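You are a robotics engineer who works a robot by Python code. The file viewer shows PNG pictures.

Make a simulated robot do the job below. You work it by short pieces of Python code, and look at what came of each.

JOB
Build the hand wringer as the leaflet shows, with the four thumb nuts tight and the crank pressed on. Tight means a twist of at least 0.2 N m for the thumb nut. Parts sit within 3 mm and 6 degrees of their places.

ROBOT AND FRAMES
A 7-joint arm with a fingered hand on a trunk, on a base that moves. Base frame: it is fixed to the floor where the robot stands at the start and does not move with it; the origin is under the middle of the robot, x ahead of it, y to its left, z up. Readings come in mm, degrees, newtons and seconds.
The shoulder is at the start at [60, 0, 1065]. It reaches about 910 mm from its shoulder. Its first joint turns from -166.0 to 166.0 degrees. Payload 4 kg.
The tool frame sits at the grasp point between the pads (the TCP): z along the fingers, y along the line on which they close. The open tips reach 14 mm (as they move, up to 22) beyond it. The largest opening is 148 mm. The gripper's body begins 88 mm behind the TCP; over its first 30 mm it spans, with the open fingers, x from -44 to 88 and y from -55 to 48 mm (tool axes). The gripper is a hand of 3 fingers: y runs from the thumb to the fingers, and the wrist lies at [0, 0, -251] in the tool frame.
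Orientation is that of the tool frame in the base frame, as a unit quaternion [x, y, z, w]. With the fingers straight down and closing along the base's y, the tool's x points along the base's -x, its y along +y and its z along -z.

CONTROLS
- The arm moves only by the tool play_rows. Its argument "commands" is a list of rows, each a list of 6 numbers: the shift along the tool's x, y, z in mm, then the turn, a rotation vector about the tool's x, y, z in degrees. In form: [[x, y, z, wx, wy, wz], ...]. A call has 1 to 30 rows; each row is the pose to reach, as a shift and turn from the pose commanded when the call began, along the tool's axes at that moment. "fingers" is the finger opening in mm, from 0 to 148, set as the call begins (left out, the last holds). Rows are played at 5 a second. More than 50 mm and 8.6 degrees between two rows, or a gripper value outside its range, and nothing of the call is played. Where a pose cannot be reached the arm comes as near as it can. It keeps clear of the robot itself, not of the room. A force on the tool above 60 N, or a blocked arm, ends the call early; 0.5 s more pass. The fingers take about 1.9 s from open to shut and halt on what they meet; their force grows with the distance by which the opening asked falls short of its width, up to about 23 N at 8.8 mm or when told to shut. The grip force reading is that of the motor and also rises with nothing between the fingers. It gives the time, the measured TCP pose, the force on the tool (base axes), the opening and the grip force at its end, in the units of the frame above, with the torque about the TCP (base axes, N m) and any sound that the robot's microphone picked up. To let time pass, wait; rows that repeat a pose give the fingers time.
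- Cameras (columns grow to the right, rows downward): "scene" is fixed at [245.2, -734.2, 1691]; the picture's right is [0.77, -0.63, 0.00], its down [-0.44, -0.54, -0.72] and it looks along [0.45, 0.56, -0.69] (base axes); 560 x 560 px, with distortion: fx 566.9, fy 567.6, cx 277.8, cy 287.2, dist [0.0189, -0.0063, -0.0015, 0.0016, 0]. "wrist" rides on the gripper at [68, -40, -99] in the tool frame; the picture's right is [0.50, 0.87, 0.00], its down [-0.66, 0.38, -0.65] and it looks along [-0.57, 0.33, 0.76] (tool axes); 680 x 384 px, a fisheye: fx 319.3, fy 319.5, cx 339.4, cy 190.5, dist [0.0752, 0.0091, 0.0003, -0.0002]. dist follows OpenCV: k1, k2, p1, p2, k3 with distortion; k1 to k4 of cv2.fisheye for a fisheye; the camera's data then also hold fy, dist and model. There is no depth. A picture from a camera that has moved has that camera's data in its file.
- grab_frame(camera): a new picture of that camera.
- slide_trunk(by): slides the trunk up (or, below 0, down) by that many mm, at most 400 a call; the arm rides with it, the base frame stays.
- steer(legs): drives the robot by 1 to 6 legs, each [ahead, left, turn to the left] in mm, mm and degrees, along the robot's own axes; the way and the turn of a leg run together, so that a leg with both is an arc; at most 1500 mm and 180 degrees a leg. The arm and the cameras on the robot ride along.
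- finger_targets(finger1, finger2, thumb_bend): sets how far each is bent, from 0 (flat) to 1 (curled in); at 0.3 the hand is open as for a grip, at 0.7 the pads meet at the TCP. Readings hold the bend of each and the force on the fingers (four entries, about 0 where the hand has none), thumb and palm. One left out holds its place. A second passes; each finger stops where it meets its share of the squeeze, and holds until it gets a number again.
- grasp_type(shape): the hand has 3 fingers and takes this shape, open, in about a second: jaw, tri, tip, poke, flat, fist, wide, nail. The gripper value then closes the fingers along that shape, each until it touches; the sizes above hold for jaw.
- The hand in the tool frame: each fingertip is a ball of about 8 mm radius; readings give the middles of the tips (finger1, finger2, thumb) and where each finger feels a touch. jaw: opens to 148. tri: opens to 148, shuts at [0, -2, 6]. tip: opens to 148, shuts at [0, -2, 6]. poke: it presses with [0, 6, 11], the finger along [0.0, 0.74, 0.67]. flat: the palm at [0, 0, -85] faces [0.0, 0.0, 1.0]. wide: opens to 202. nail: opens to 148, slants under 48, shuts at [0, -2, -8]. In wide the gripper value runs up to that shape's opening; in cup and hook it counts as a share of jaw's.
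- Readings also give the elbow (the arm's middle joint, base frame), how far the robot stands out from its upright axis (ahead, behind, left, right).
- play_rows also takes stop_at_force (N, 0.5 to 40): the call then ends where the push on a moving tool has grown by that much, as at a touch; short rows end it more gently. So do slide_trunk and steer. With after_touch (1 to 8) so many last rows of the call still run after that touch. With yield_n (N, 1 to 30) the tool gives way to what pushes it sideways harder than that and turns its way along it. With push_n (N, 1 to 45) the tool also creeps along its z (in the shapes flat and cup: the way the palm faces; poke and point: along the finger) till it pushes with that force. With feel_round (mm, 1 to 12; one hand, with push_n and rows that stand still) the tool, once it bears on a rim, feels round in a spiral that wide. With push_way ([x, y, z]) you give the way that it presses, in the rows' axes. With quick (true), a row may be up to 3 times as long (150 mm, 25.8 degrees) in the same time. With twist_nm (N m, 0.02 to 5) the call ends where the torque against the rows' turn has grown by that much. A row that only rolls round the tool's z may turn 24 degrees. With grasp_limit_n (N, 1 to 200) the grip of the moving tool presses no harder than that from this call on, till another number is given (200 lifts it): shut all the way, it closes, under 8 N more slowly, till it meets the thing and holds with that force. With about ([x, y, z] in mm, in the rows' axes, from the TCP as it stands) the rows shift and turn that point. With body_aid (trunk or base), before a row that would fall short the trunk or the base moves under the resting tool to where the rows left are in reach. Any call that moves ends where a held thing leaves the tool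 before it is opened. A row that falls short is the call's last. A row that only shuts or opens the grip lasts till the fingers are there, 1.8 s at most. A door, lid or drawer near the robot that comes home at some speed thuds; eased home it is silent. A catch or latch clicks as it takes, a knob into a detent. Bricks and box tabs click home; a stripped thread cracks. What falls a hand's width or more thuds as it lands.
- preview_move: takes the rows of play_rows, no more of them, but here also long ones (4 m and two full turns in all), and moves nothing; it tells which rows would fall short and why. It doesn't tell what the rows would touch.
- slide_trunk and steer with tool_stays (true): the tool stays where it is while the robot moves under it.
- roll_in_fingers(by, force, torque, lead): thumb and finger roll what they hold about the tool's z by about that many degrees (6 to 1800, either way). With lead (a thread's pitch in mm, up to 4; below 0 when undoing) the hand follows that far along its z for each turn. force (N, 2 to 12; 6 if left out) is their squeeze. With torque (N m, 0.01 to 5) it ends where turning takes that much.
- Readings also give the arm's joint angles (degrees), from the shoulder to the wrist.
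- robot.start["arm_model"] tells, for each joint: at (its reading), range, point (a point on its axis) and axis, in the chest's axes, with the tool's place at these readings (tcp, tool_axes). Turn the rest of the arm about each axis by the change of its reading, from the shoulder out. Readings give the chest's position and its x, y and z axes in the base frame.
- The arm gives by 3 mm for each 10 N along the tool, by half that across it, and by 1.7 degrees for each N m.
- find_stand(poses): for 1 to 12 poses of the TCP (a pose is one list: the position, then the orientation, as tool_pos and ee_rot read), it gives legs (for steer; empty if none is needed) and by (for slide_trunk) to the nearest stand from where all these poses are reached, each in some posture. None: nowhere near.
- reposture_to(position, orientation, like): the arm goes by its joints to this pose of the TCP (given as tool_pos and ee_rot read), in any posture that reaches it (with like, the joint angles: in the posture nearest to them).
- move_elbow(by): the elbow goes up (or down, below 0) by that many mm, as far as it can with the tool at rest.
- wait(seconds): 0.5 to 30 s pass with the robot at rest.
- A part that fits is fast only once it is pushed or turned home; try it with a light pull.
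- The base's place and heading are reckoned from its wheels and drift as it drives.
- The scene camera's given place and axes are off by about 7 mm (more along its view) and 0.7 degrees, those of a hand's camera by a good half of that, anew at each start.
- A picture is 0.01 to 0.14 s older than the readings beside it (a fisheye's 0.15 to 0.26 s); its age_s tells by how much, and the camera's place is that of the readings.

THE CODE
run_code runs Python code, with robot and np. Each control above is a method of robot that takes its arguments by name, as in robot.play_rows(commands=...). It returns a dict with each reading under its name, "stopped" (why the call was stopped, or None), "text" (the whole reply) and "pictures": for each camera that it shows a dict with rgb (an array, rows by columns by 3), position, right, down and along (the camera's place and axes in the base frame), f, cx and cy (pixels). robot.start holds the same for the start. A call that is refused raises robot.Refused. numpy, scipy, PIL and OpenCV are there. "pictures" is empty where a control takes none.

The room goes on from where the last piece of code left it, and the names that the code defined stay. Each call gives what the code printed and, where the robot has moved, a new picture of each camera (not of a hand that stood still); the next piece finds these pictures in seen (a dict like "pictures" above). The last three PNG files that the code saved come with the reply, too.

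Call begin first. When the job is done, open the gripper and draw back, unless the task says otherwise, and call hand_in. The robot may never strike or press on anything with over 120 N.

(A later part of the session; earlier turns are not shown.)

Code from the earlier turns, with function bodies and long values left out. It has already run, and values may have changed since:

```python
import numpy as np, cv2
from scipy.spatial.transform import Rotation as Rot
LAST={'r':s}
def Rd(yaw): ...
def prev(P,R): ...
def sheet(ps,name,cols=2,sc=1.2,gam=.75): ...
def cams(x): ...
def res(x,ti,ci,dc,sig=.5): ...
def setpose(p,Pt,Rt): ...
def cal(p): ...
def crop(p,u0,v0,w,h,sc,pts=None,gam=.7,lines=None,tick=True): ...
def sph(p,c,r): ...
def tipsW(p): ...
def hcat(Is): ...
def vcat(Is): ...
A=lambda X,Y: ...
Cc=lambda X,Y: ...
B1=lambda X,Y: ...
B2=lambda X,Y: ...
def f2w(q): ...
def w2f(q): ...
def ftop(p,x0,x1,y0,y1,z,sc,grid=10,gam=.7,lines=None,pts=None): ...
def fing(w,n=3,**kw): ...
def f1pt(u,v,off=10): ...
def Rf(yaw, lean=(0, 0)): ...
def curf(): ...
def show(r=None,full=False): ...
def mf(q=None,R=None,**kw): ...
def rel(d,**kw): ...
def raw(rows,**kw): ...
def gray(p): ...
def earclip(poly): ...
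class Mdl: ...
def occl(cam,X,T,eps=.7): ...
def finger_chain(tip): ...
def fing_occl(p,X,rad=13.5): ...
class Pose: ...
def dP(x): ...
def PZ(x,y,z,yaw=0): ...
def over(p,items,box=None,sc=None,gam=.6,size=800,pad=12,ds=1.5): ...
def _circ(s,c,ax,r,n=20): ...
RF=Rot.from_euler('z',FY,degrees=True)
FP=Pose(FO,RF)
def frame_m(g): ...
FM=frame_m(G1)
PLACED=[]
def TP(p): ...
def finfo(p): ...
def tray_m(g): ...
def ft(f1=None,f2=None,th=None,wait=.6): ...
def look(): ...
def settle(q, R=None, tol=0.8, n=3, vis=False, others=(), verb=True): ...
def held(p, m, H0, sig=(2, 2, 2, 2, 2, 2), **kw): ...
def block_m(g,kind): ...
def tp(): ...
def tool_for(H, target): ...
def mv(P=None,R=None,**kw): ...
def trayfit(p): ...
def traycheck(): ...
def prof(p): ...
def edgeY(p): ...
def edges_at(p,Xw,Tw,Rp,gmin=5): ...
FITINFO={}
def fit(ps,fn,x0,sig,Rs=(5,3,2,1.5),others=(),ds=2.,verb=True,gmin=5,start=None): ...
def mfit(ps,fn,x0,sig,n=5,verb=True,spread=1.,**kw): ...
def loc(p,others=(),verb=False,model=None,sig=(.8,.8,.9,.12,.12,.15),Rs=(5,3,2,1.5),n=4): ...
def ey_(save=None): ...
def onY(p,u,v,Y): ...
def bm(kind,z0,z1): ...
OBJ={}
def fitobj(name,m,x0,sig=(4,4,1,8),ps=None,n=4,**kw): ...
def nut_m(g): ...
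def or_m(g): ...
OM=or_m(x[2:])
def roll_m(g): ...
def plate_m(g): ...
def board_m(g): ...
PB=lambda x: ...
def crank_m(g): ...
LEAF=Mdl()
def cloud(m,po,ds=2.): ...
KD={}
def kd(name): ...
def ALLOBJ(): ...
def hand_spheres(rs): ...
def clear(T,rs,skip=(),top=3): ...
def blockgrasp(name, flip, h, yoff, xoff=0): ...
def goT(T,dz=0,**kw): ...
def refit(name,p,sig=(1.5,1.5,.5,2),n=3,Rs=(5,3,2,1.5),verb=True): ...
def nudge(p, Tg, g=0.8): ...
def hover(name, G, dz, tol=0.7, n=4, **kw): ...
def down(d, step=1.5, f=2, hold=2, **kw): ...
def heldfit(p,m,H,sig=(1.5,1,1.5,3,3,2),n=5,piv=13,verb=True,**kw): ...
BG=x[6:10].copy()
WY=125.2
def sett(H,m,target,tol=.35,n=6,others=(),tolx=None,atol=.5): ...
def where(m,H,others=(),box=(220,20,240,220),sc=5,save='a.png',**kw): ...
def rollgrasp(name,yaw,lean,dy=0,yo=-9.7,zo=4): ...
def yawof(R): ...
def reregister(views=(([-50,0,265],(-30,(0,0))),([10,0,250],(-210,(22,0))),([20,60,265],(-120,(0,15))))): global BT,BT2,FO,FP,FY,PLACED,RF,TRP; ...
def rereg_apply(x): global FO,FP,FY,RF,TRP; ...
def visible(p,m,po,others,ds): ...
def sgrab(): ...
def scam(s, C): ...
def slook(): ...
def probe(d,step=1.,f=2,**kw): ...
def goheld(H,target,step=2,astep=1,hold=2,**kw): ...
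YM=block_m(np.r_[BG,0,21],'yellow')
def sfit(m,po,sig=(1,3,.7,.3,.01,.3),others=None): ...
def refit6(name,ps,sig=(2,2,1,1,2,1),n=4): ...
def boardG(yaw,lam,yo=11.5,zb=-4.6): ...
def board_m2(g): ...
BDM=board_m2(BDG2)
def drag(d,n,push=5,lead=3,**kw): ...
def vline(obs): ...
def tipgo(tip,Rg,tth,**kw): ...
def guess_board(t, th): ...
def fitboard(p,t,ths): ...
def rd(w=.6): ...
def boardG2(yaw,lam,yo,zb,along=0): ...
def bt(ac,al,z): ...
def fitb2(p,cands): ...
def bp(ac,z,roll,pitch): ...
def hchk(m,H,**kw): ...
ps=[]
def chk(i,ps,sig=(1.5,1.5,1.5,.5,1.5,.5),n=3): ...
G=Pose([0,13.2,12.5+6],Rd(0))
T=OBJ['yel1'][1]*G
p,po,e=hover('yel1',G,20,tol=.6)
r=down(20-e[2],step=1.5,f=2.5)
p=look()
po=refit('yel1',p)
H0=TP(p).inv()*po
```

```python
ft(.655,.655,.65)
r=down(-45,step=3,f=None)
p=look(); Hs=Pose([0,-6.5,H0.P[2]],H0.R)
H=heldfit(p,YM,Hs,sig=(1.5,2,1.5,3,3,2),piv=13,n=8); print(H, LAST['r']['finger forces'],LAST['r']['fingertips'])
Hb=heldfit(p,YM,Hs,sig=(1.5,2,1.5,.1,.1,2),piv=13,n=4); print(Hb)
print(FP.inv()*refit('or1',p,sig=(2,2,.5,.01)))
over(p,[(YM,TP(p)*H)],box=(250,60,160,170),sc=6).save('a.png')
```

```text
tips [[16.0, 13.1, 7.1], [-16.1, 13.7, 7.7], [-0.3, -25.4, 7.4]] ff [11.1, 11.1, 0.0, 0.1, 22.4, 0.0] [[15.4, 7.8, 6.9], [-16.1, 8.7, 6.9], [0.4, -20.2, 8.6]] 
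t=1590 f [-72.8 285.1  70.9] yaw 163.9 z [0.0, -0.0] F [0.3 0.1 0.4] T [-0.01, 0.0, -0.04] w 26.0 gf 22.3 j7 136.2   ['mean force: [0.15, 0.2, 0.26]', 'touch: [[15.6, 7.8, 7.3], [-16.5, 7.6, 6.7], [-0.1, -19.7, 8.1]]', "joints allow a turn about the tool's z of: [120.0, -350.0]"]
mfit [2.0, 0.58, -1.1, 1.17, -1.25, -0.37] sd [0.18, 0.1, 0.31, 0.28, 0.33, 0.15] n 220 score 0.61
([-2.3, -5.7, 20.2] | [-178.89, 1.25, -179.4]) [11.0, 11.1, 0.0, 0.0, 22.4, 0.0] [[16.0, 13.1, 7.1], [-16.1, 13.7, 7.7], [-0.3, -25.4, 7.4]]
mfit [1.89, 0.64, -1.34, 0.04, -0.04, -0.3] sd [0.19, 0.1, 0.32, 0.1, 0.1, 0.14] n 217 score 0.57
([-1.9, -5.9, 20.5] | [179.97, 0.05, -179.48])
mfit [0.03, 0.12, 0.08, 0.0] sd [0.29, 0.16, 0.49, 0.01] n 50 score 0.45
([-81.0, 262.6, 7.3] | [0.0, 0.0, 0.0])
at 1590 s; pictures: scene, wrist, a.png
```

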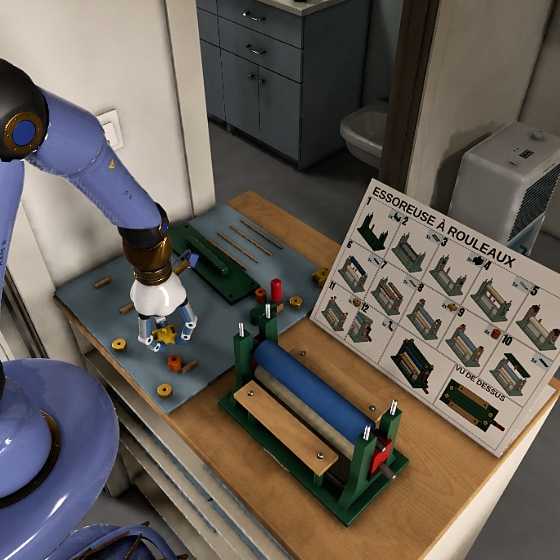

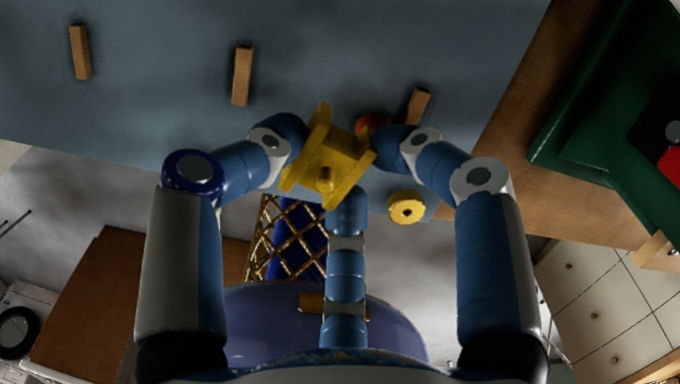

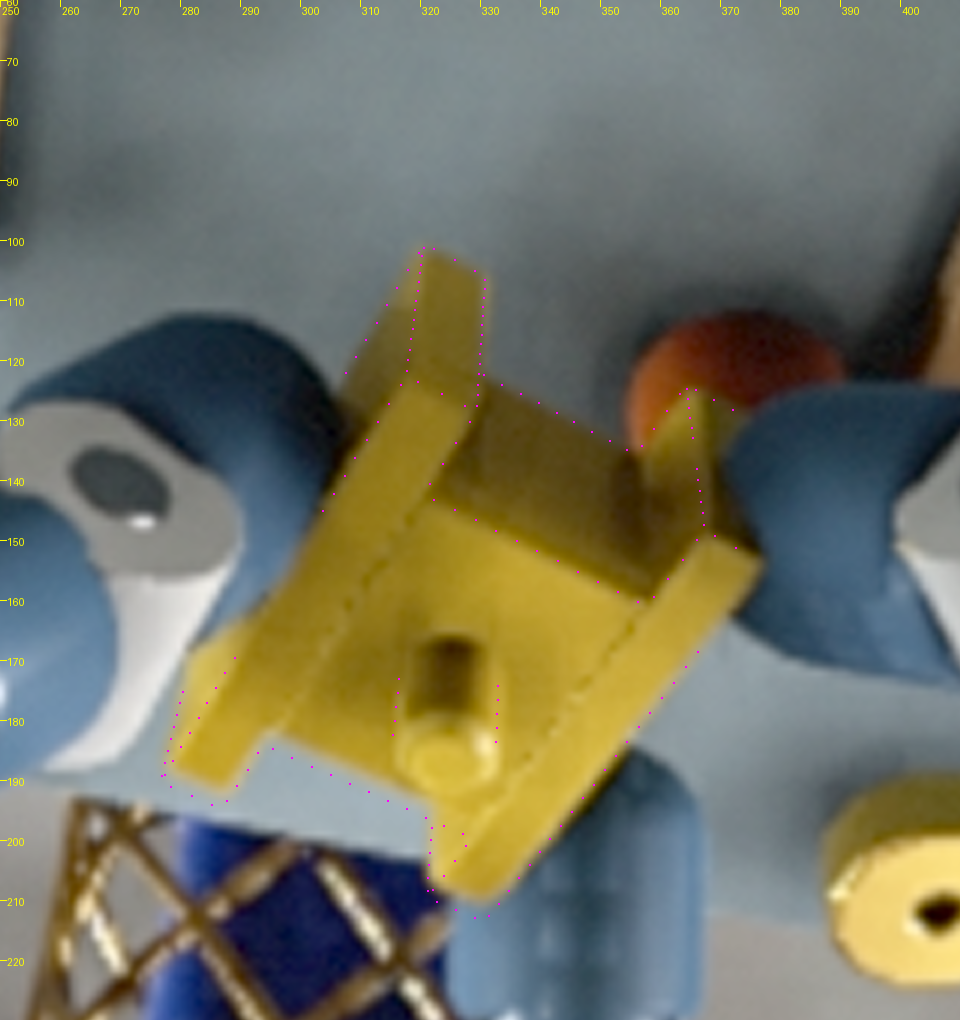

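```python
fn=lambda x:(block_m(np.r_[BG+[x[7],x[8],0,0],0,21+x[6]],'yellow'),TP(p)*Hs*PZ(0,0,13)*dP(x[:6])*PZ(0,0,-13))
x=mfit([p],fn,np.zeros(9),[1.5,2,1.5,1,1,2,2,.4,.5],n=12,ds=1.,gmin=3,Rs=(4,3,2,1.5))
Hx=Hs*PZ(0,0,13)*dP(x[:6])*PZ(0,0,-13); print(Hx)
over(p,[fn(x)],box=(250,60,160,170),sc=6).save('a.png')
```

```text
mfit [0.63, 0.25, 1.21, 0.3, 0.49, -0.03, -1.78, -0.58, -0.12] sd [0.23, 0.11, 0.5, 0.3, 0.44, 0.2, 0.35, 0.1, 0.15] n 273 score 0.67
([-0.5, -6.2, 17.9] | [-179.77, -0.48, -179.75])
at 1590 s; pictures: a.png
```

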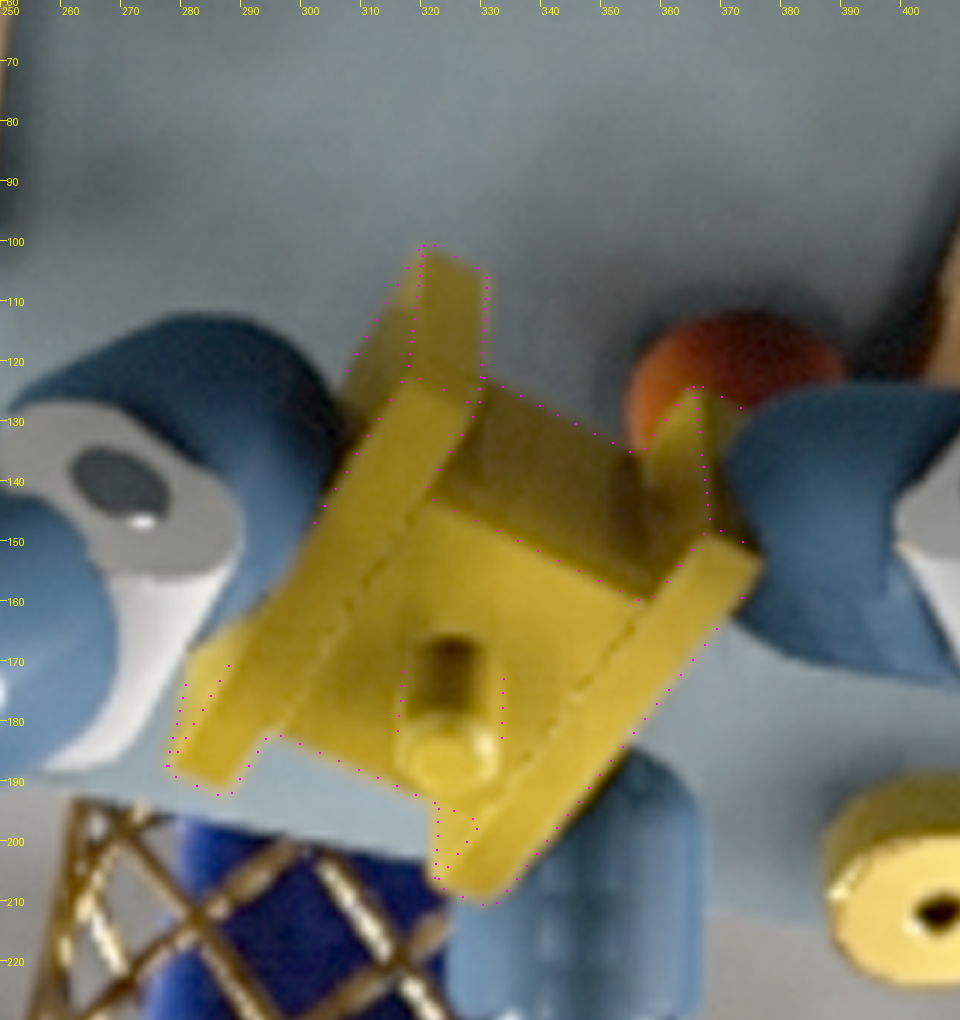

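```python
YM=block_m(np.r_[11.8,19.3,8.8,13.9,0,19.7],'yellow'); H=Pose([-.7,-6.15,18.4],Rot.from_euler('xyz',[-179.85,-.2,-179.7],degrees=True))
del OBJ['yel1']; OBJ['yel2']=(YM,OBJ['yel2'][1]); KD.clear()
mf([-50,250,250],Rf(-190),step=25,quiet=True)
q,Rq=tool_for(H,PZ(0,WY,222,180)); r=mf(q,Rq,hold=2,step=25); print(r['elbow'])
p=sett(H,YM,PZ(0,WY,205,180),tol=.8,n=3)
goheld(H,PZ(0,WY,174,180),step=3,stop_at_force=3)
p=sett(H,YM,PZ(0,WY,173,180),tol=.35,tolx=.6)
over(p,[(YM,TP(p)*H),(FM,FP)],box=(220,20,240,220),sc=4,gam=.5).save('a.png')
```

```text
t=1594 f [  1.3 120.1 238.9] yaw -179.7 z [-0.008, -0.004] F [-0.4 -0.6 -0.2] T [-0.02, -0.02, 0.01] w 26.0 gf 22.2 j7 81.3   ['mean force: [0.24, -0.42, -0.29]', 'touch: [[15.9, 8.5, 6.6], [-16.4, 7.9, 6.7], [-0.4, -20.3, 8.0]]', "joints allow a turn about the tool's z of: [90.0, -300.0]"]
[301.3, -217.7, 1466.6]
sett 3 ([-0.7, 125.2, 205.2] | [-0.11, 0.12, -179.58]) [-0.4, -0.3, -1.3, 0.0, 0.1, -0.1]
sett 1 ([0.4, 125.5, 173.4] | [0.23, -0.28, 179.88]) [-0.2, 0.1, -0.9, 0.0, 0.0, -0.1]
at 1603 s; pictures: scene, wrist, a.png
```

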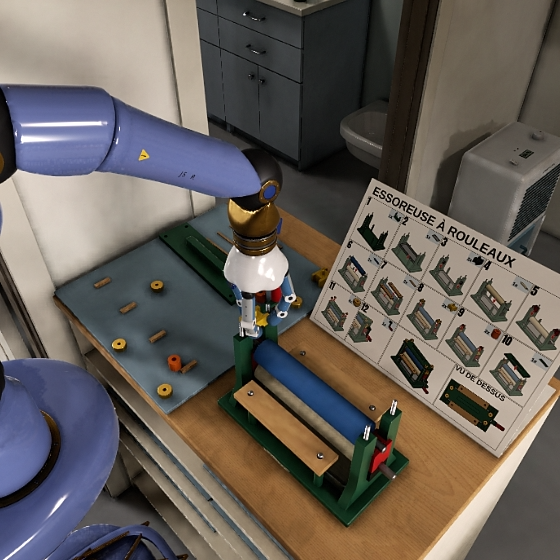

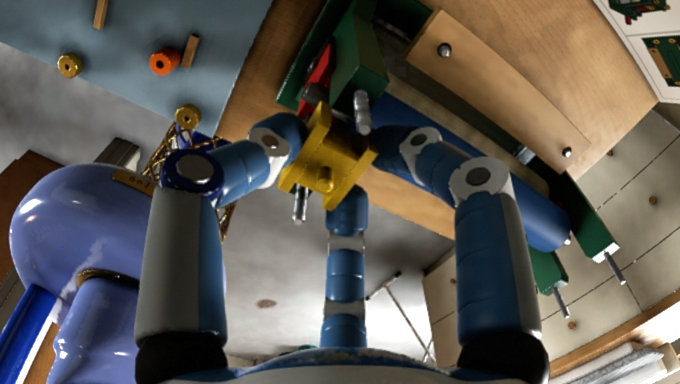

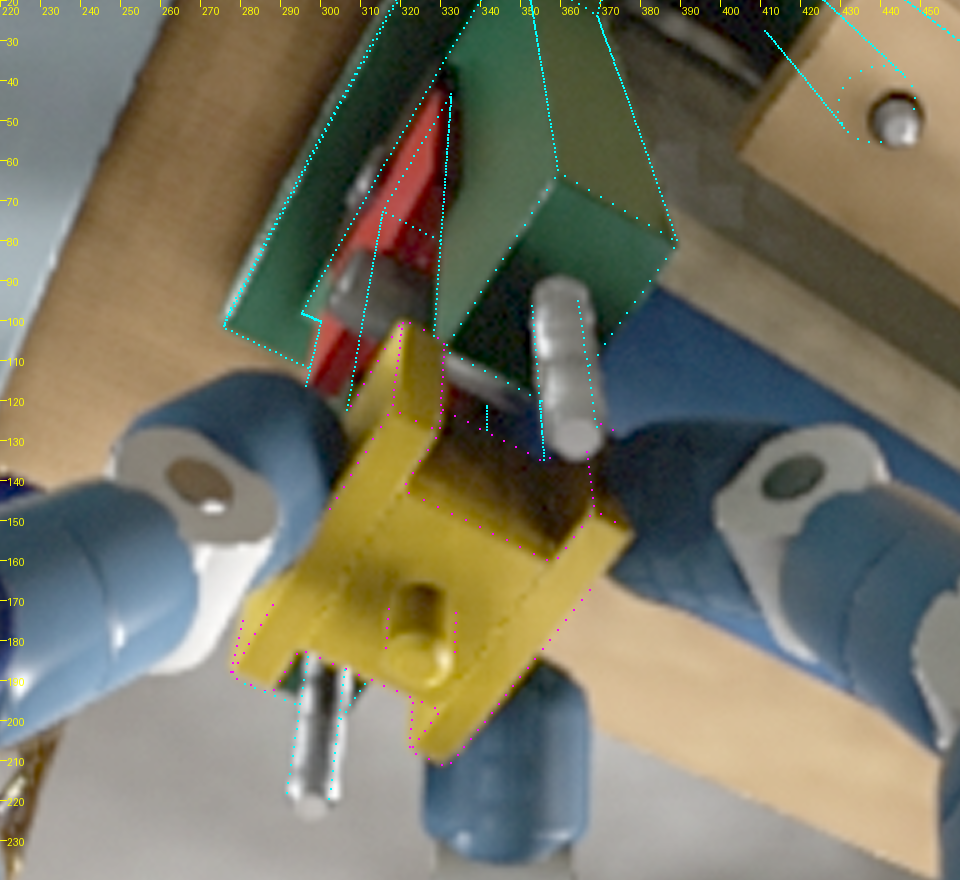

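```python
r=down(14,step=1,f=4); p=where(YM,H,save=None)
if not r['stopped']:
    r=down(24,step=1,f=3); p=where(YM,H,sc=4); print(r['finger forces'],r.get('touch'))
```

```text
t=1607 f [  0.7 119.1 179. ] yaw -179.8 z [-0.008, -0.002] F [ 0.2  0.6 -0.5] T [0.03, -0.02, -0.02] w 25.8 gf 22.8 j7 83.7   ['mean force: [-0.16, -0.03, -0.67]', 'touch: [[15.2, 7.8, 7.4], [-16.4, 8.0, 7.4], [0.5, -20.6, 7.8]]', "joints allow a turn about the tool's z of: [100.0, -300.0]"]
held at ([0.8, 125.5, 159.0] | [0.28, -0.26, 179.9]) [-0.1, 0.4, -1.5, -0.0, 0.0, -0.0]
t=1611 f [  1.5 119.4 158.7] yaw -179.8 z [-0.01, -0.004] F [-0.9 -1.4  1.5] T [-0.06, 0.03, 0.0] w 26.2 gf 20.9 j7 84.7 | stop: stopped in row 21: the force on the tool changed by as much as was asked; the commanded pose now lies on the row's line, as far along as the tool got ['touch: [[15.6, 8.4, 7.3], [-15.1, 8.6, 7.6], [0.5, -20.7, 8.0]]', "joints allow a turn about the tool's z of: [100.0, -300.0]", "stopped in row 21: the force on the tool changed by as much as was asked; the commanded pose now lies on the row's line, as far along as the tool got"]
held at ([0.3, 125.6, 140.7] | [0.32, -0.28, 179.93]) [-0.8, 0.1, -0.4, 0.1, -0.1, -0.0]
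[10.2, 11.6, 0.0, 0.0, 19.9, 0.0] [[15.6, 8.4, 7.3], [-15.1, 8.6, 7.6], [0.5, -20.7, 8.0]]
at 1611 s; pictures: scene, wrist, a.png
```

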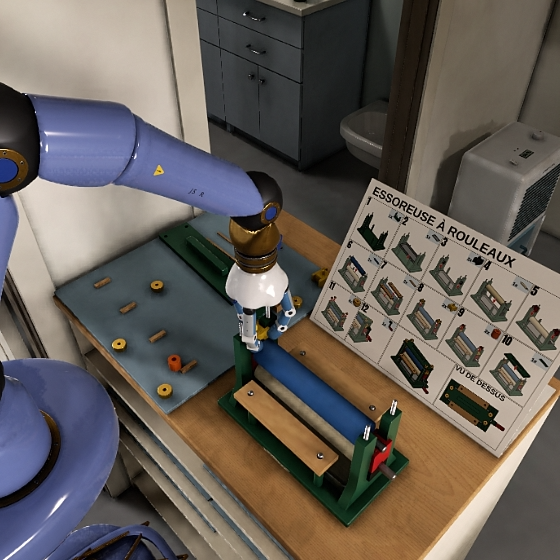

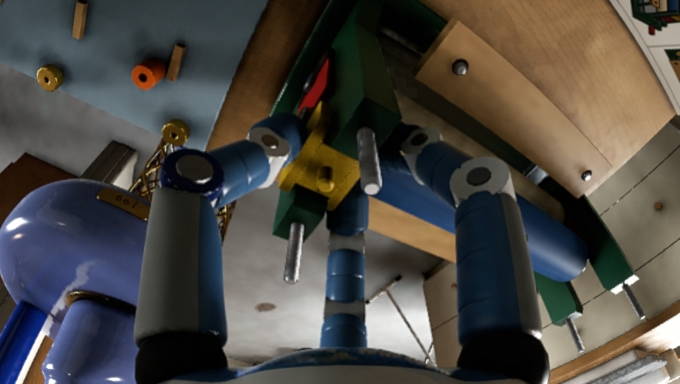

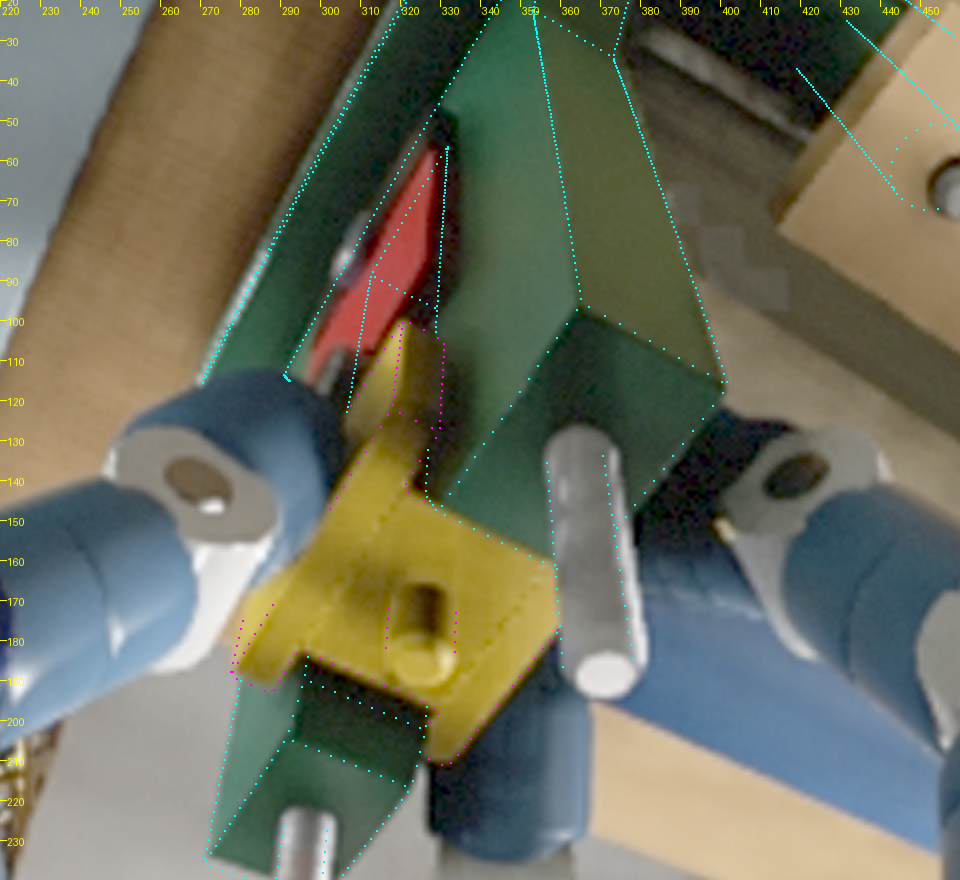

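```python
ft(.6,.6,.56)
r=down(-70,step=4,f=4)
if r['stopped']: down(-60,step=4,f=4)
PLACED.append((YM,FP*PZ(0,WY,125,180))); ps=[]
for q,yw,ln in (([0,125,235],-180,(0,0)),([0,150,235],-120,(0,0))):
    mf(q,Rf(yw,ln),hold=3,quiet=True); ps.append(loc(look())); print(finfo(ps[-1]))
po=chk(-1,ps,sig=(1.5,1.5,3,2,3,1.5),n=6)
hcat([over(p,[(YM,po),(FM,FP)],size=700,pad=30,gam=.5) for p in ps]).save('a.png')
```

```text
tips [[22.8, 13.2, 5.5], [-22.7, 12.9, 5.3], [0.1, -34.1, 5.9]] ff [0.0, 0.1, 0.0, 0.1, 0.0, 0.0] None 
t=1617 f [  0.4 118.5 229.7] yaw -179.8 z [-0.008, -0.002] F [ 0.4 -0.4 -0.1] T [-0.02, 0.02, 0.0] w 37.8 gf 0.0 j7 80.9   ['mean force: [-0.04, 0.55, -0.14]', "joints allow a turn about the tool's z of: [90.0, -300.0]"]
[0.19, 125.42, 233.18] rot [-0.27, -0.11, 179.66] corr [0.7, 0.1, -1.6, 0.1, 0.0, -0.1]
[2.1, 151.29, 235.03] rot [0.23, 0.06, -119.8] corr [0.9, -0.9, -0.7, -0.0, -0.1, 0.1]
-1 ([-1.0, 125.4, 124.6] | [-0.5, -1.5, 179.13]) score 0.67 301
at 1621 s; pictures: scene, wrist, a.png
```

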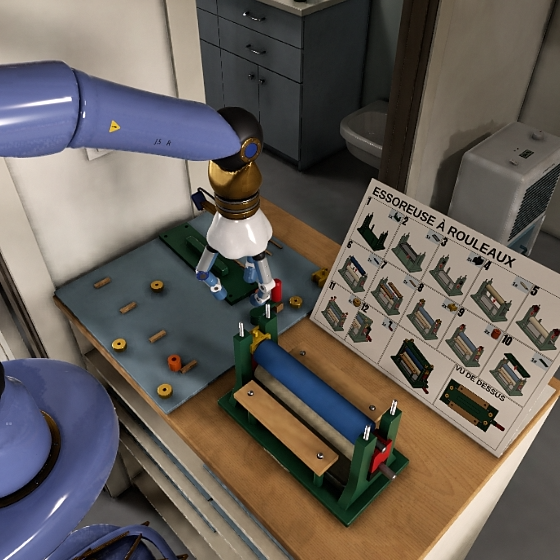

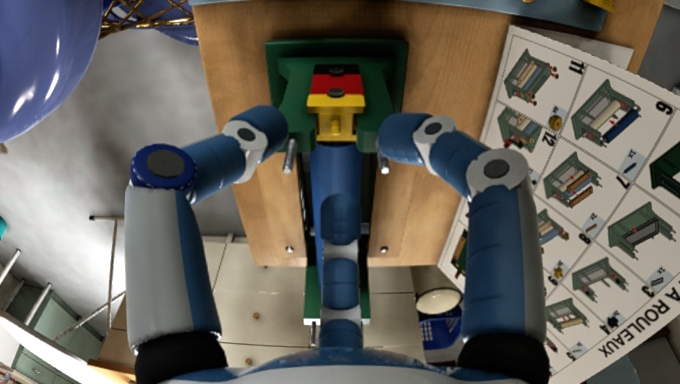

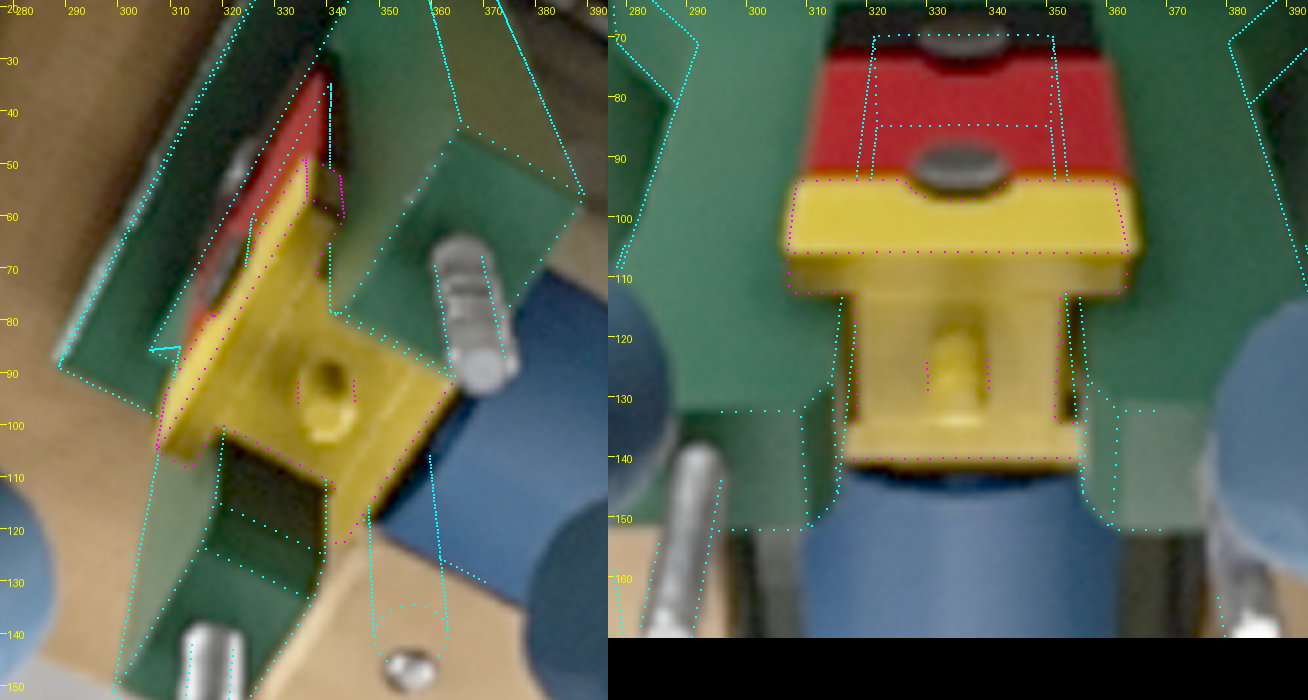

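```python
PLACED[-1]=(YM,FP*PZ(-.7,125.3,124.7,180))
ft(.61,.61,.535,wait=0)
mf([120,260,250],Rf(-60),quiet=True); r=mf([220,260,150],Rf(-8,(8,0)),hold=3); p=look(); print(r['elbow'],r['joint angles'])
po=refit('yel2',p,sig=(3,3,.7,3),n=6); print(FP.inv()*po); OBJ['yel2']=(YM,po); KD.clear()
def leanG(lam,h=12.3,yo=13.2):
    R=Rot.from_euler('y',-lam,degrees=True)*Rd(0); return Pose(np.array([0,0,h])-R.apply([0,-yo,6]),R)
for lam in (3,6,9):
    T=po*leanG(lam); print(lam,FP.inv()*T,clear(T,(25,25,39),skip=('yel2',))); prev(T.P,T.R); 
over(p,[(YM,po),(LEAF,FP)],box=(0,0,680,384),sc=2).save('a.png')
```

```text
tips [[22.2, 13.2, 5.7], [-21.2, 11.9, 5.8], [0.5, -38.9, 5.8]] ff [0.0, 0.0, 0.0, 0.1, 0.0, 0.0] None 
t=1626 f [218.2 258.5 150.4] yaw -8.1 z [0.142, -0.001] F [-0.5 -0.8 -0.9] T [0.04, 0.01, -0.04] w 40.7 gf 0.1 j7 -55.2   ['mean force: [0.55, -0.33, 0.05]', "joints allow a turn about the tool's z of: [270.0, -120.0]"]
[487.1, -231.9, 1322.4] [18.6, 54.2, 49.3, 68.9, -43.7, 66.3, -55.2]
mfit [-0.08, 1.22, 0.48, 0.63] sd [0.39, 0.1, 0.58, 0.27] n 202 score 0.62
([282.0, 232.7, 7.3] | [0.0, 0.0, -7.1])
3 ([283.4, 245.9, 25.6] | [180.0, 3.0, 172.9]) [(15.4, 'leaf', 'body'), (42.5, 'crank', 'cam'), (60.0, 'nut4', 'f1.2')]
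every row is in reach
fingertips at the last pose, as now bent (base frame): [[857.0, -88.0, 878.0], [900.0, -91.0, 880.0], [876.0, -141.0, 879.0]]
6 ([283.0, 245.9, 25.5] | [180.0, 6.0, 172.9]) [(16.5, 'leaf', 'body'), (36.0, 'crank', 'cam'), (59.0, 'nut4', 'f1.2')]
every row is in reach
fingertips at the last pose, as now bent (base frame): [[857.0, -88.0, 877.0], [899.0, -91.0, 881.0], [876.0, -141.0, 879.0]]
9 ([282.7, 246.0, 25.5] | [180.0, 9.0, 172.9]) [(16.6, 'leaf', 'palm'), (29.6, 'crank', 'cam'), (58.2, 'nut4', 'f1.2')]
every row is in reach
fingertips at the last pose, as now bent (base frame): [[857.0, -88.0, 876.0], [899.0, -91.0, 882.0], [876.0, -141.0, 879.0]]
Traceback (most recent call last):
  File "code29", line 118, in over
    X,Tn,ok,ns=visible(p,m,po,[it for j,it in enumerate(items) if j!=k],ds); pts.append(proj(p,po(X[ok])) if ok.any() else np.zeros((0,2)))
               ~~~~~~~^^^^^^^^^^^^^^^^^^^^^^^^^^^^^^^^^^^^^^^^^^^^^^^^^^^^^
  File "code98", line 12, in visible
    return _visible0(p,m,po,list(others)+ex,ds)
  File "code29", line 73, in visible
    cam=pose.inv()(p['position']); X,Tn,ns=m.samples(cam,ds); Xw=pose(X); uv=proj(p,Xw)
                                           ~~~~~~~~~^^^^^^^^
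  File "code29", line 42, in samples
    E=np.array(E,float); L=np.linalg.norm(E[:,1]-E[:,0],axis=1)
                                          ~^^^^^
IndexError: too many indices for array: array is 1-dimensional, but 2 were indexed
at 1626 s; pictures: scene, wrist
```

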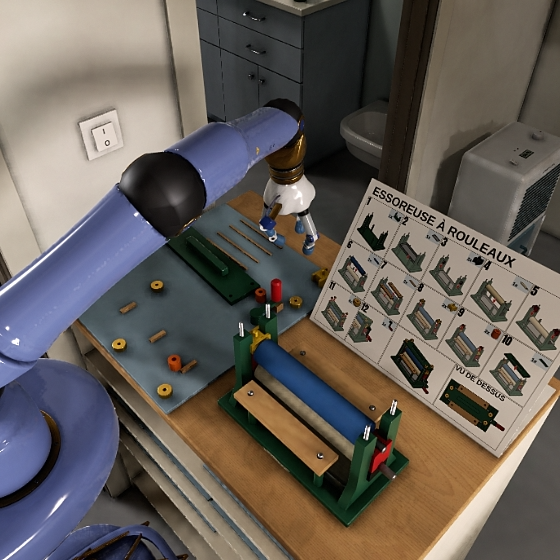

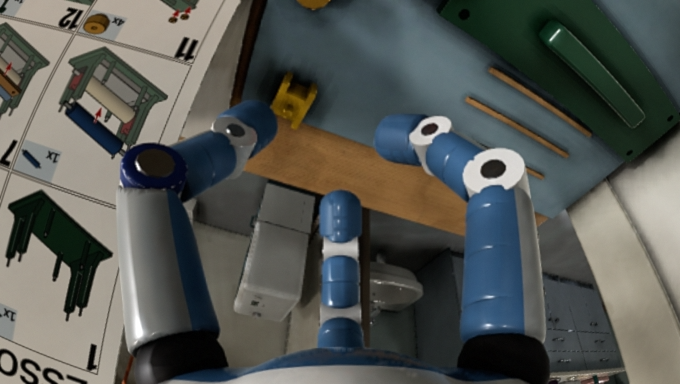

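```python
mf([230,300,160],Rf(-100,(8,0)),hold=3,quiet=True); pa=look()
mf([200,330,130],Rf(-130,(8,-10)),hold=3,quiet=True); pb=look()
sheet([pa,pb],'a.png',sc=1.4)
print(np.unique(np.round(np.array(LEAF.T).reshape(-1,3)),axis=0))
```

```text
[[ 184.  181.    0.]
 [ 186. -240.   -0.]
 [ 333.  182.  260.]
 [ 335. -239.  260.]]
at 1631 s; pictures: scene, wrist, a.png
```

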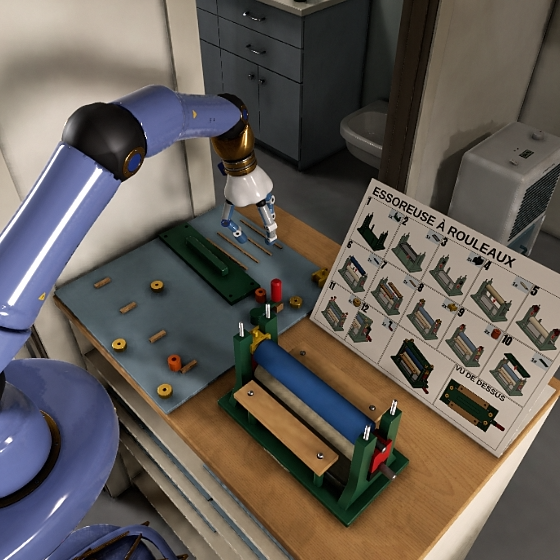

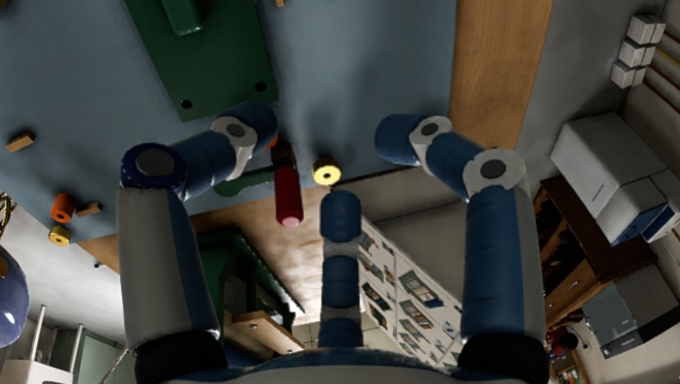

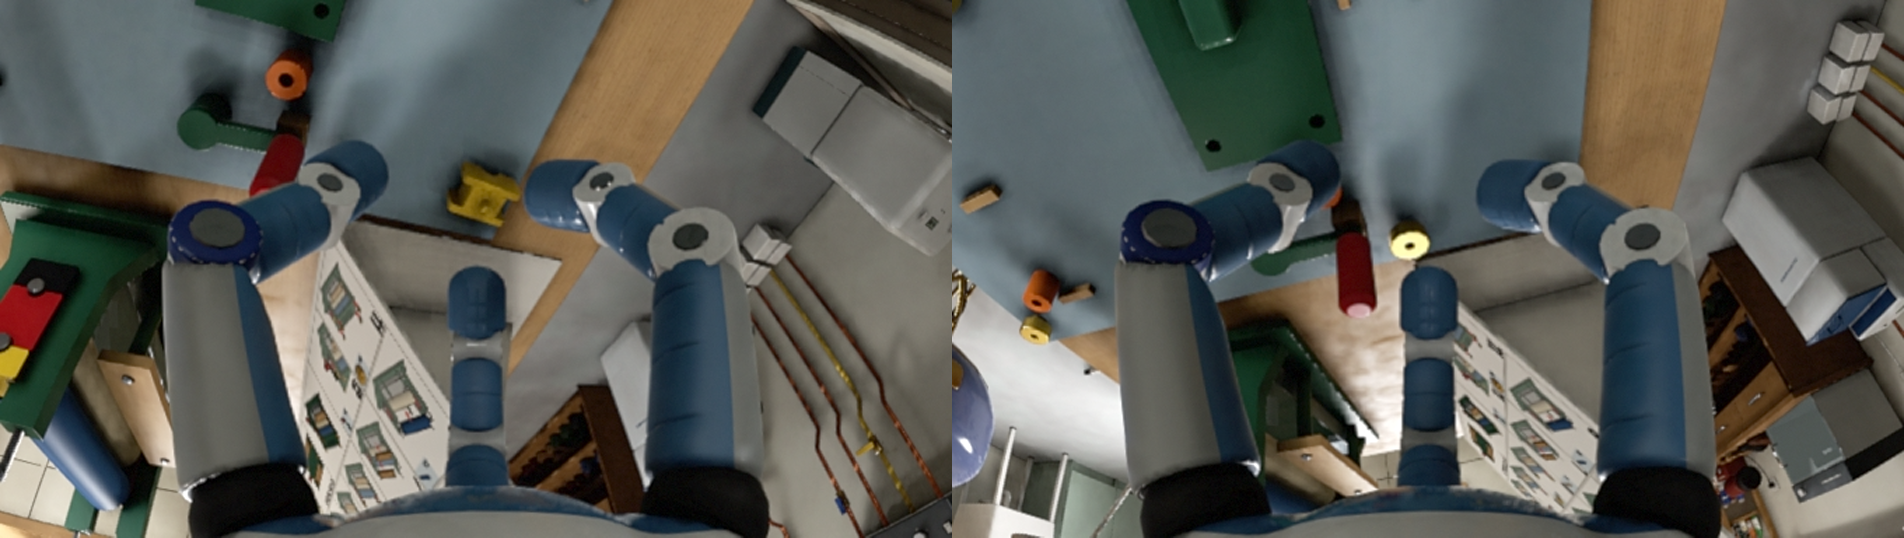

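```python
G=leanG(5); T=OBJ['yel2'][1]*G
for dy,dz in ((0,0),(0,20),(0,35),(0,50),(0,80),(35,35),(35,80),(35,130)):
    print(dy,dz,clear(Pose(T.P+RF.apply([0,dy,dz]),T.R),(25,25,39),skip=('yel2',),top=2))
mf([220,300,160],Rf(-60,(6,0)),quiet=True)
mv(T.P+RF.apply([-10,40,110]),T.R,quiet=True); mv(T.P+RF.apply([0,40,35]),T.R,step=15,quiet=True); r=mv(T.P+RF.apply([0,0,33]),T.R,step=4,hold=2,stop_at_force=3); print(r['elbow'],r['joint angles'])
p,po,e=hover('yel2',G,30,sig=(2,2,.5,2)); OBJ['yel2']=(YM,po)
over(p,[(YM,po)],size=800,pad=30).save('a.png')
```

```text
0 0 [(16.0, 'leaf', 'body'), (38.2, 'crank', 'cam')]
0 20 [(15.0, 'leaf', 'palm'), (53.7, 'crank', 'cam')]
0 35 [(10.7, 'leaf', 'f3.0'), (66.6, 'crank', 'cam')]
0 50 [(5.2, 'leaf', 'f3.0'), (74.1, 'crank', 'f1.0')]
0 80 [(-5.0, 'leaf', 'f3.0'), (inf, 'crank', 'f1.0')]
35 35 [(36.4, 'leaf', 'f3.0'), (62.9, 'crank', 'cam')]
35 80 [(29.6, 'leaf', 'f3.0'), (inf, 'crank', 'f1.0')]
35 130 [(35.4, 'leaf', 'f3.0'), (inf, 'crank', 'f1.0')]
t=1640 f [283.2 247.1  56.6] yaw -6.9 z [0.088, -0.006] F [-0.9 -0.2 -0.3] T [0.01, 0.04, 0.0] w 40.7 gf 0.1 j7 -68.9   ['mean force: [0.15, -0.55, -0.33]', "joints allow a turn about the tool's z of: [250.0, -100.0]"]
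[536.9, -173.8, 1203.8] [5.6, 75.4, 42.5, 34.4, -43.6, 74.0, -68.9]
hover 1 err [-0.5  0.1 -0.8] [ 0.1  0.  -0.1] thing ([280.5, 232.9, 8.5] | [0.0, 0.0, -6.9]) score 0.62
at 1641 s; pictures: scene, wrist, a.png
```

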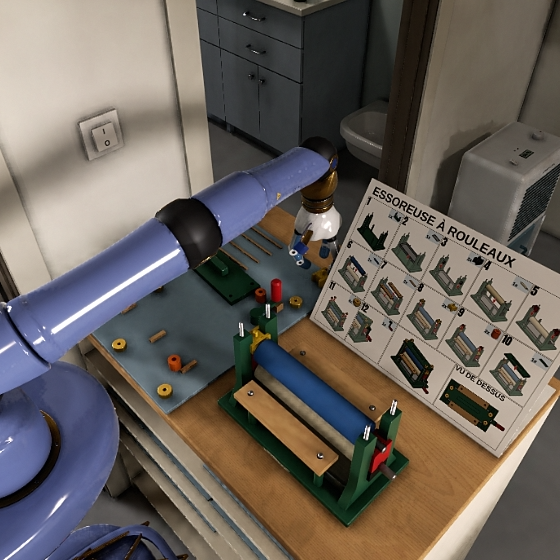

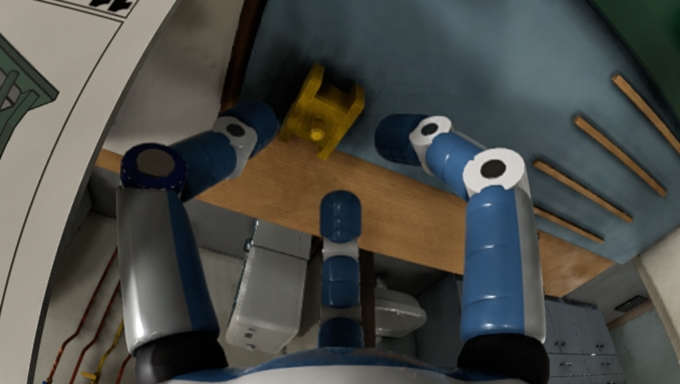

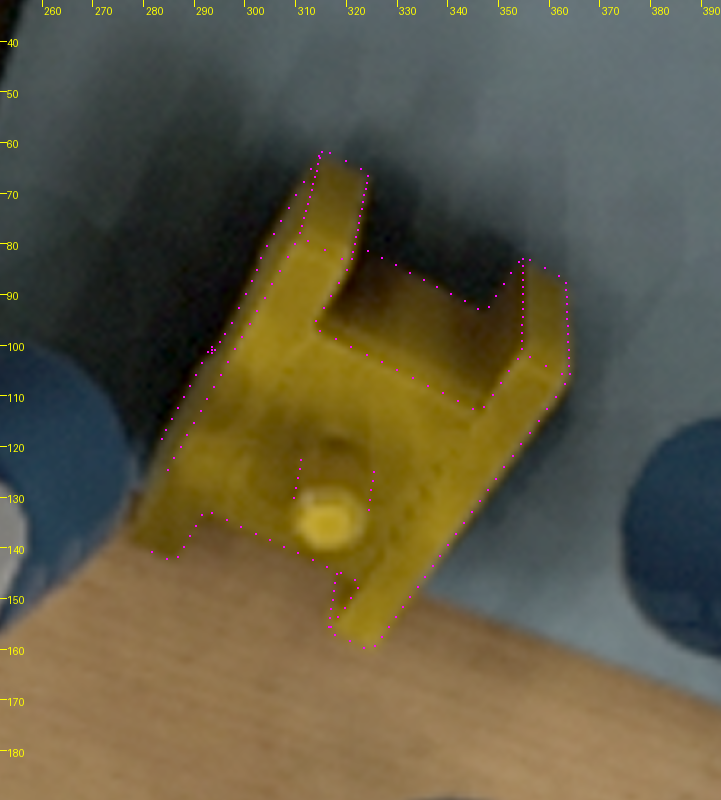

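```python
r=down(30-e[2]+.3,step=1.5,f=2.5)
p=look(); po=refit('yel2',p); H0=TP(p).inv()*po; print('block in tool',H0,r['finger forces'],np.round(po.inv()(tipsW(p)),1).tolist())
assert abs(H0.P[1]+13.2)<2 and abs(po.inv()(tipsW(p))[2,0])<2
ft(.655,.655,.65)
r=down(-28,step=3,f=None)
rel([-10,42,5],step=8,hold=2)
p=look(); Hs=Pose([H0.P[0],-6.3,H0.P[2]],H0.R)
H=heldfit(p,YM,Hs,sig=(1,2,1,2,2,2),piv=13,n=8); print(H, LAST['r']['finger forces'],LAST['r']['fingertips'])
Hb=heldfit(p,YM,Hs,sig=(1,2,1,.1,.1,2),piv=13,n=4); print(Hb)
over(p,[(YM,TP(p)*H)],box=(250,60,160,170),sc=6).save('a.png')
```

```text
t=1646 f [281.3 244.4  25.7] yaw -6.9 z [0.086, -0.006] F [ 1.3  0.3 -0.4] T [0.04, 0.01, -0.02] w 40.7 gf 0.0 j7 -68.1   ['mean force: [0.16, 0.17, 0.11]', "joints allow a turn about the tool's z of: [250.0, -100.0]"]
mfit [-0.43, -0.6, 0.56, 0.0] sd [0.17, 0.07, 0.21, 0.14] n 227 score 0.65
block in tool ([2.1, -12.8, 16.6] | [179.85, -5.01, 179.95]) [0.1, 0.0, 0.0, 0.1, 0.0, 0.0] [[-21.0, 26.0, 9.2], [22.3, 24.7, 12.9], [0.6, -26.1, 10.8]]
tips [[15.7, 13.1, 6.9], [-15.9, 12.7, 6.4], [-1.2, -24.9, 8.2]] ff [11.4, 11.1, 0.0, 0.0, 22.6, 0.0] [[16.4, 7.3, 7.0], [-15.7, 6.9, 6.4], [-0.2, -20.4, 8.1]] 
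t=1650 f [281.1 246.   54.3] yaw -7.0 z [0.087, -0.009] F [-0.6  0.5 -0.9] T [-0.02, -0.01, -0.02] w 26.2 gf 22.0 j7 -68.4   ['mean force: [-0.27, -0.04, -0.44]', 'touch: [[16.2, 7.6, 7.2], [-15.5, 6.6, 7.2], [0.2, -20.7, 7.7]]', "joints allow a turn about the tool's z of: [250.0, -100.0]"]
t=1652 f [271.1 286.4  58.7] yaw -7.0 z [0.087, -0.009] F [-0.1 -0.6 -0.2] T [-0.01, 0.02, 0.01] w 26.2 gf 21.8 j7 -62.7   ['mean force: [-0.07, 0.0, 0.06]', 'touch: [[15.8, 6.5, 7.5], [-15.8, 6.7, 7.5], [0.1, -21.2, 8.1]]', "joints allow a turn about the tool's z of: [250.0, -110.0]"]
mfit [0.38, -0.5, -0.87, 1.48, -0.65, -0.48] sd [0.19, 0.1, 0.24, 0.29, 0.33, 0.16] n 233 score 0.63
([1.6, -6.5, 17.5] | [-178.71, -4.36, -179.56]) [11.3, 11.1, 0.1, 0.1, 22.3, 0.0] [[15.7, 13.1, 6.9], [-15.9, 12.7, 6.4], [-1.2, -24.9, 8.2]]
mfit [0.27, -0.56, -0.79, 0.06, -0.02, -0.41] sd [0.2, 0.1, 0.25, 0.1, 0.1, 0.15] n 233 score 0.57
([1.9, -6.8, 17.4] | [179.88, -4.98, -179.64])
at 1652 s; pictures: scene, wrist, a.png
```

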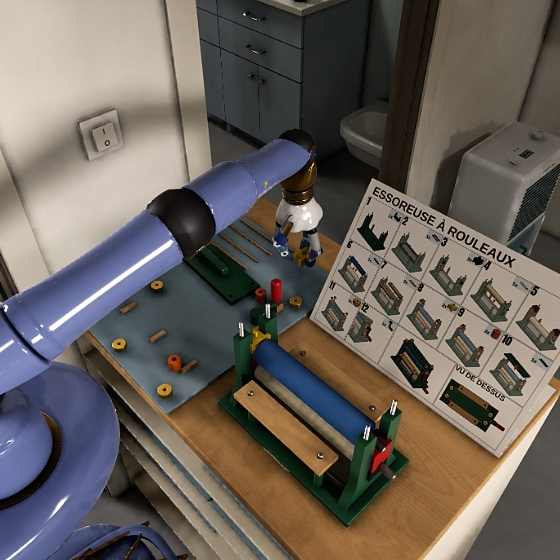

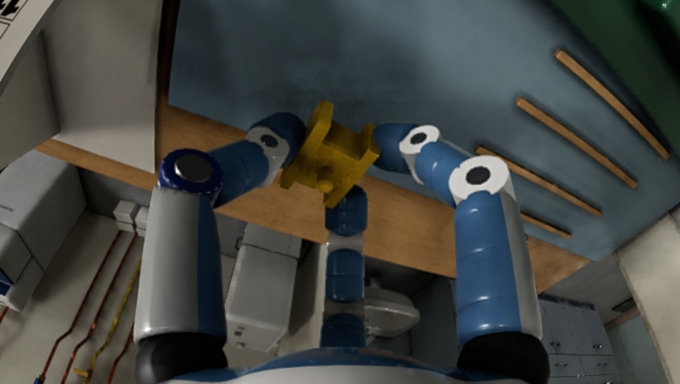

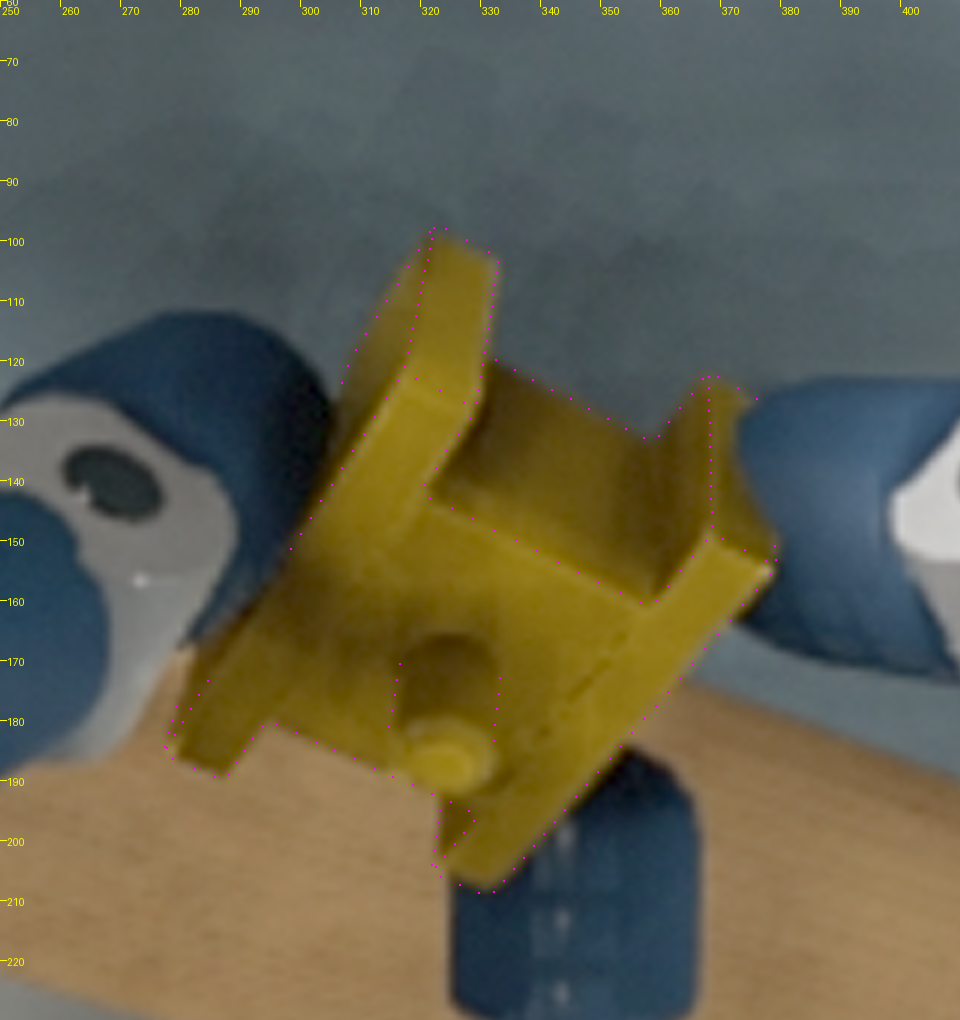

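```python
import inspect
print(curf())
print(OBJ.keys())
```

```text
[271.1 286.4  58.7]
dict_keys(['yel2', 'nut1', 'nut2', 'nut3', 'nut4', 'or1', 'or2', 'plate', 'crank'])
at 1652 s; pictures: none, as the robot has not moved
```

```python
print(H,Hb)
H=Pose((H.P+Hb.P)/2,Rot.concatenate([H.R,Hb.R]).mean())
print(H)
print(tool_for(H,PZ(0,-WY,222))[0], yawof(tool_for(H,PZ(0,-WY,222))[1]))
r=mf([255,292,130],step=10)
r=mf([150,292,260],step=20)
p,H=hchk(YM,H)
over(p,[(YM,TP(p)*H)],box=(220,20,240,220),sc=4,gam=.45).save('a.png')
```

```text
([1.6, -6.5, 17.5] | [-178.71, -4.36, -179.56]) ([1.9, -6.8, 17.4] | [179.88, -4.98, -179.64])
([1.8, -6.7, 17.5] | [-179.42, -4.67, -179.6])
[   0.3 -118.3  239.5] 0.4239410223117943
t=1654 f [256.3 292.6 130.7] yaw -7.0 z [0.085, -0.014] F [ 1.1 -0.3  0.1] T [0.06, -0.06, -0.04] w 26.2 gf 22.2 j7 -61.5   ['touch: [[15.5, 6.8, 7.2], [-15.9, 7.2, 6.1], [0.4, -21.2, 8.2]]', "joints allow a turn about the tool's z of: [250.0, -110.0]"]
t=1656 f [150.8 291.8 259.5] yaw -7.0 z [0.085, -0.014] F [ 0.3  0.7 -0.3] T [0.0, 0.02, -0.04] w 26.1 gf 22.2 j7 -55.1   ['touch: [[16.1, 6.6, 6.7], [-15.5, 7.0, 6.4], [-0.6, -20.5, 7.7]]', "joints allow a turn about the tool's z of: [250.0, -130.0]"]
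held ([1.3, -6.6, 17.9] | [-179.63, -3.97, -179.25]) score 0.64 [[-15.4, 18.4, 9.5], [16.1, 19.6, 12.5], [2.0, -18.2, 10.0]] [11.1, 11.1, 0.0, 0.0, 22.5, 0.0]
at 1656 s; pictures: scene, wrist, a.png
```

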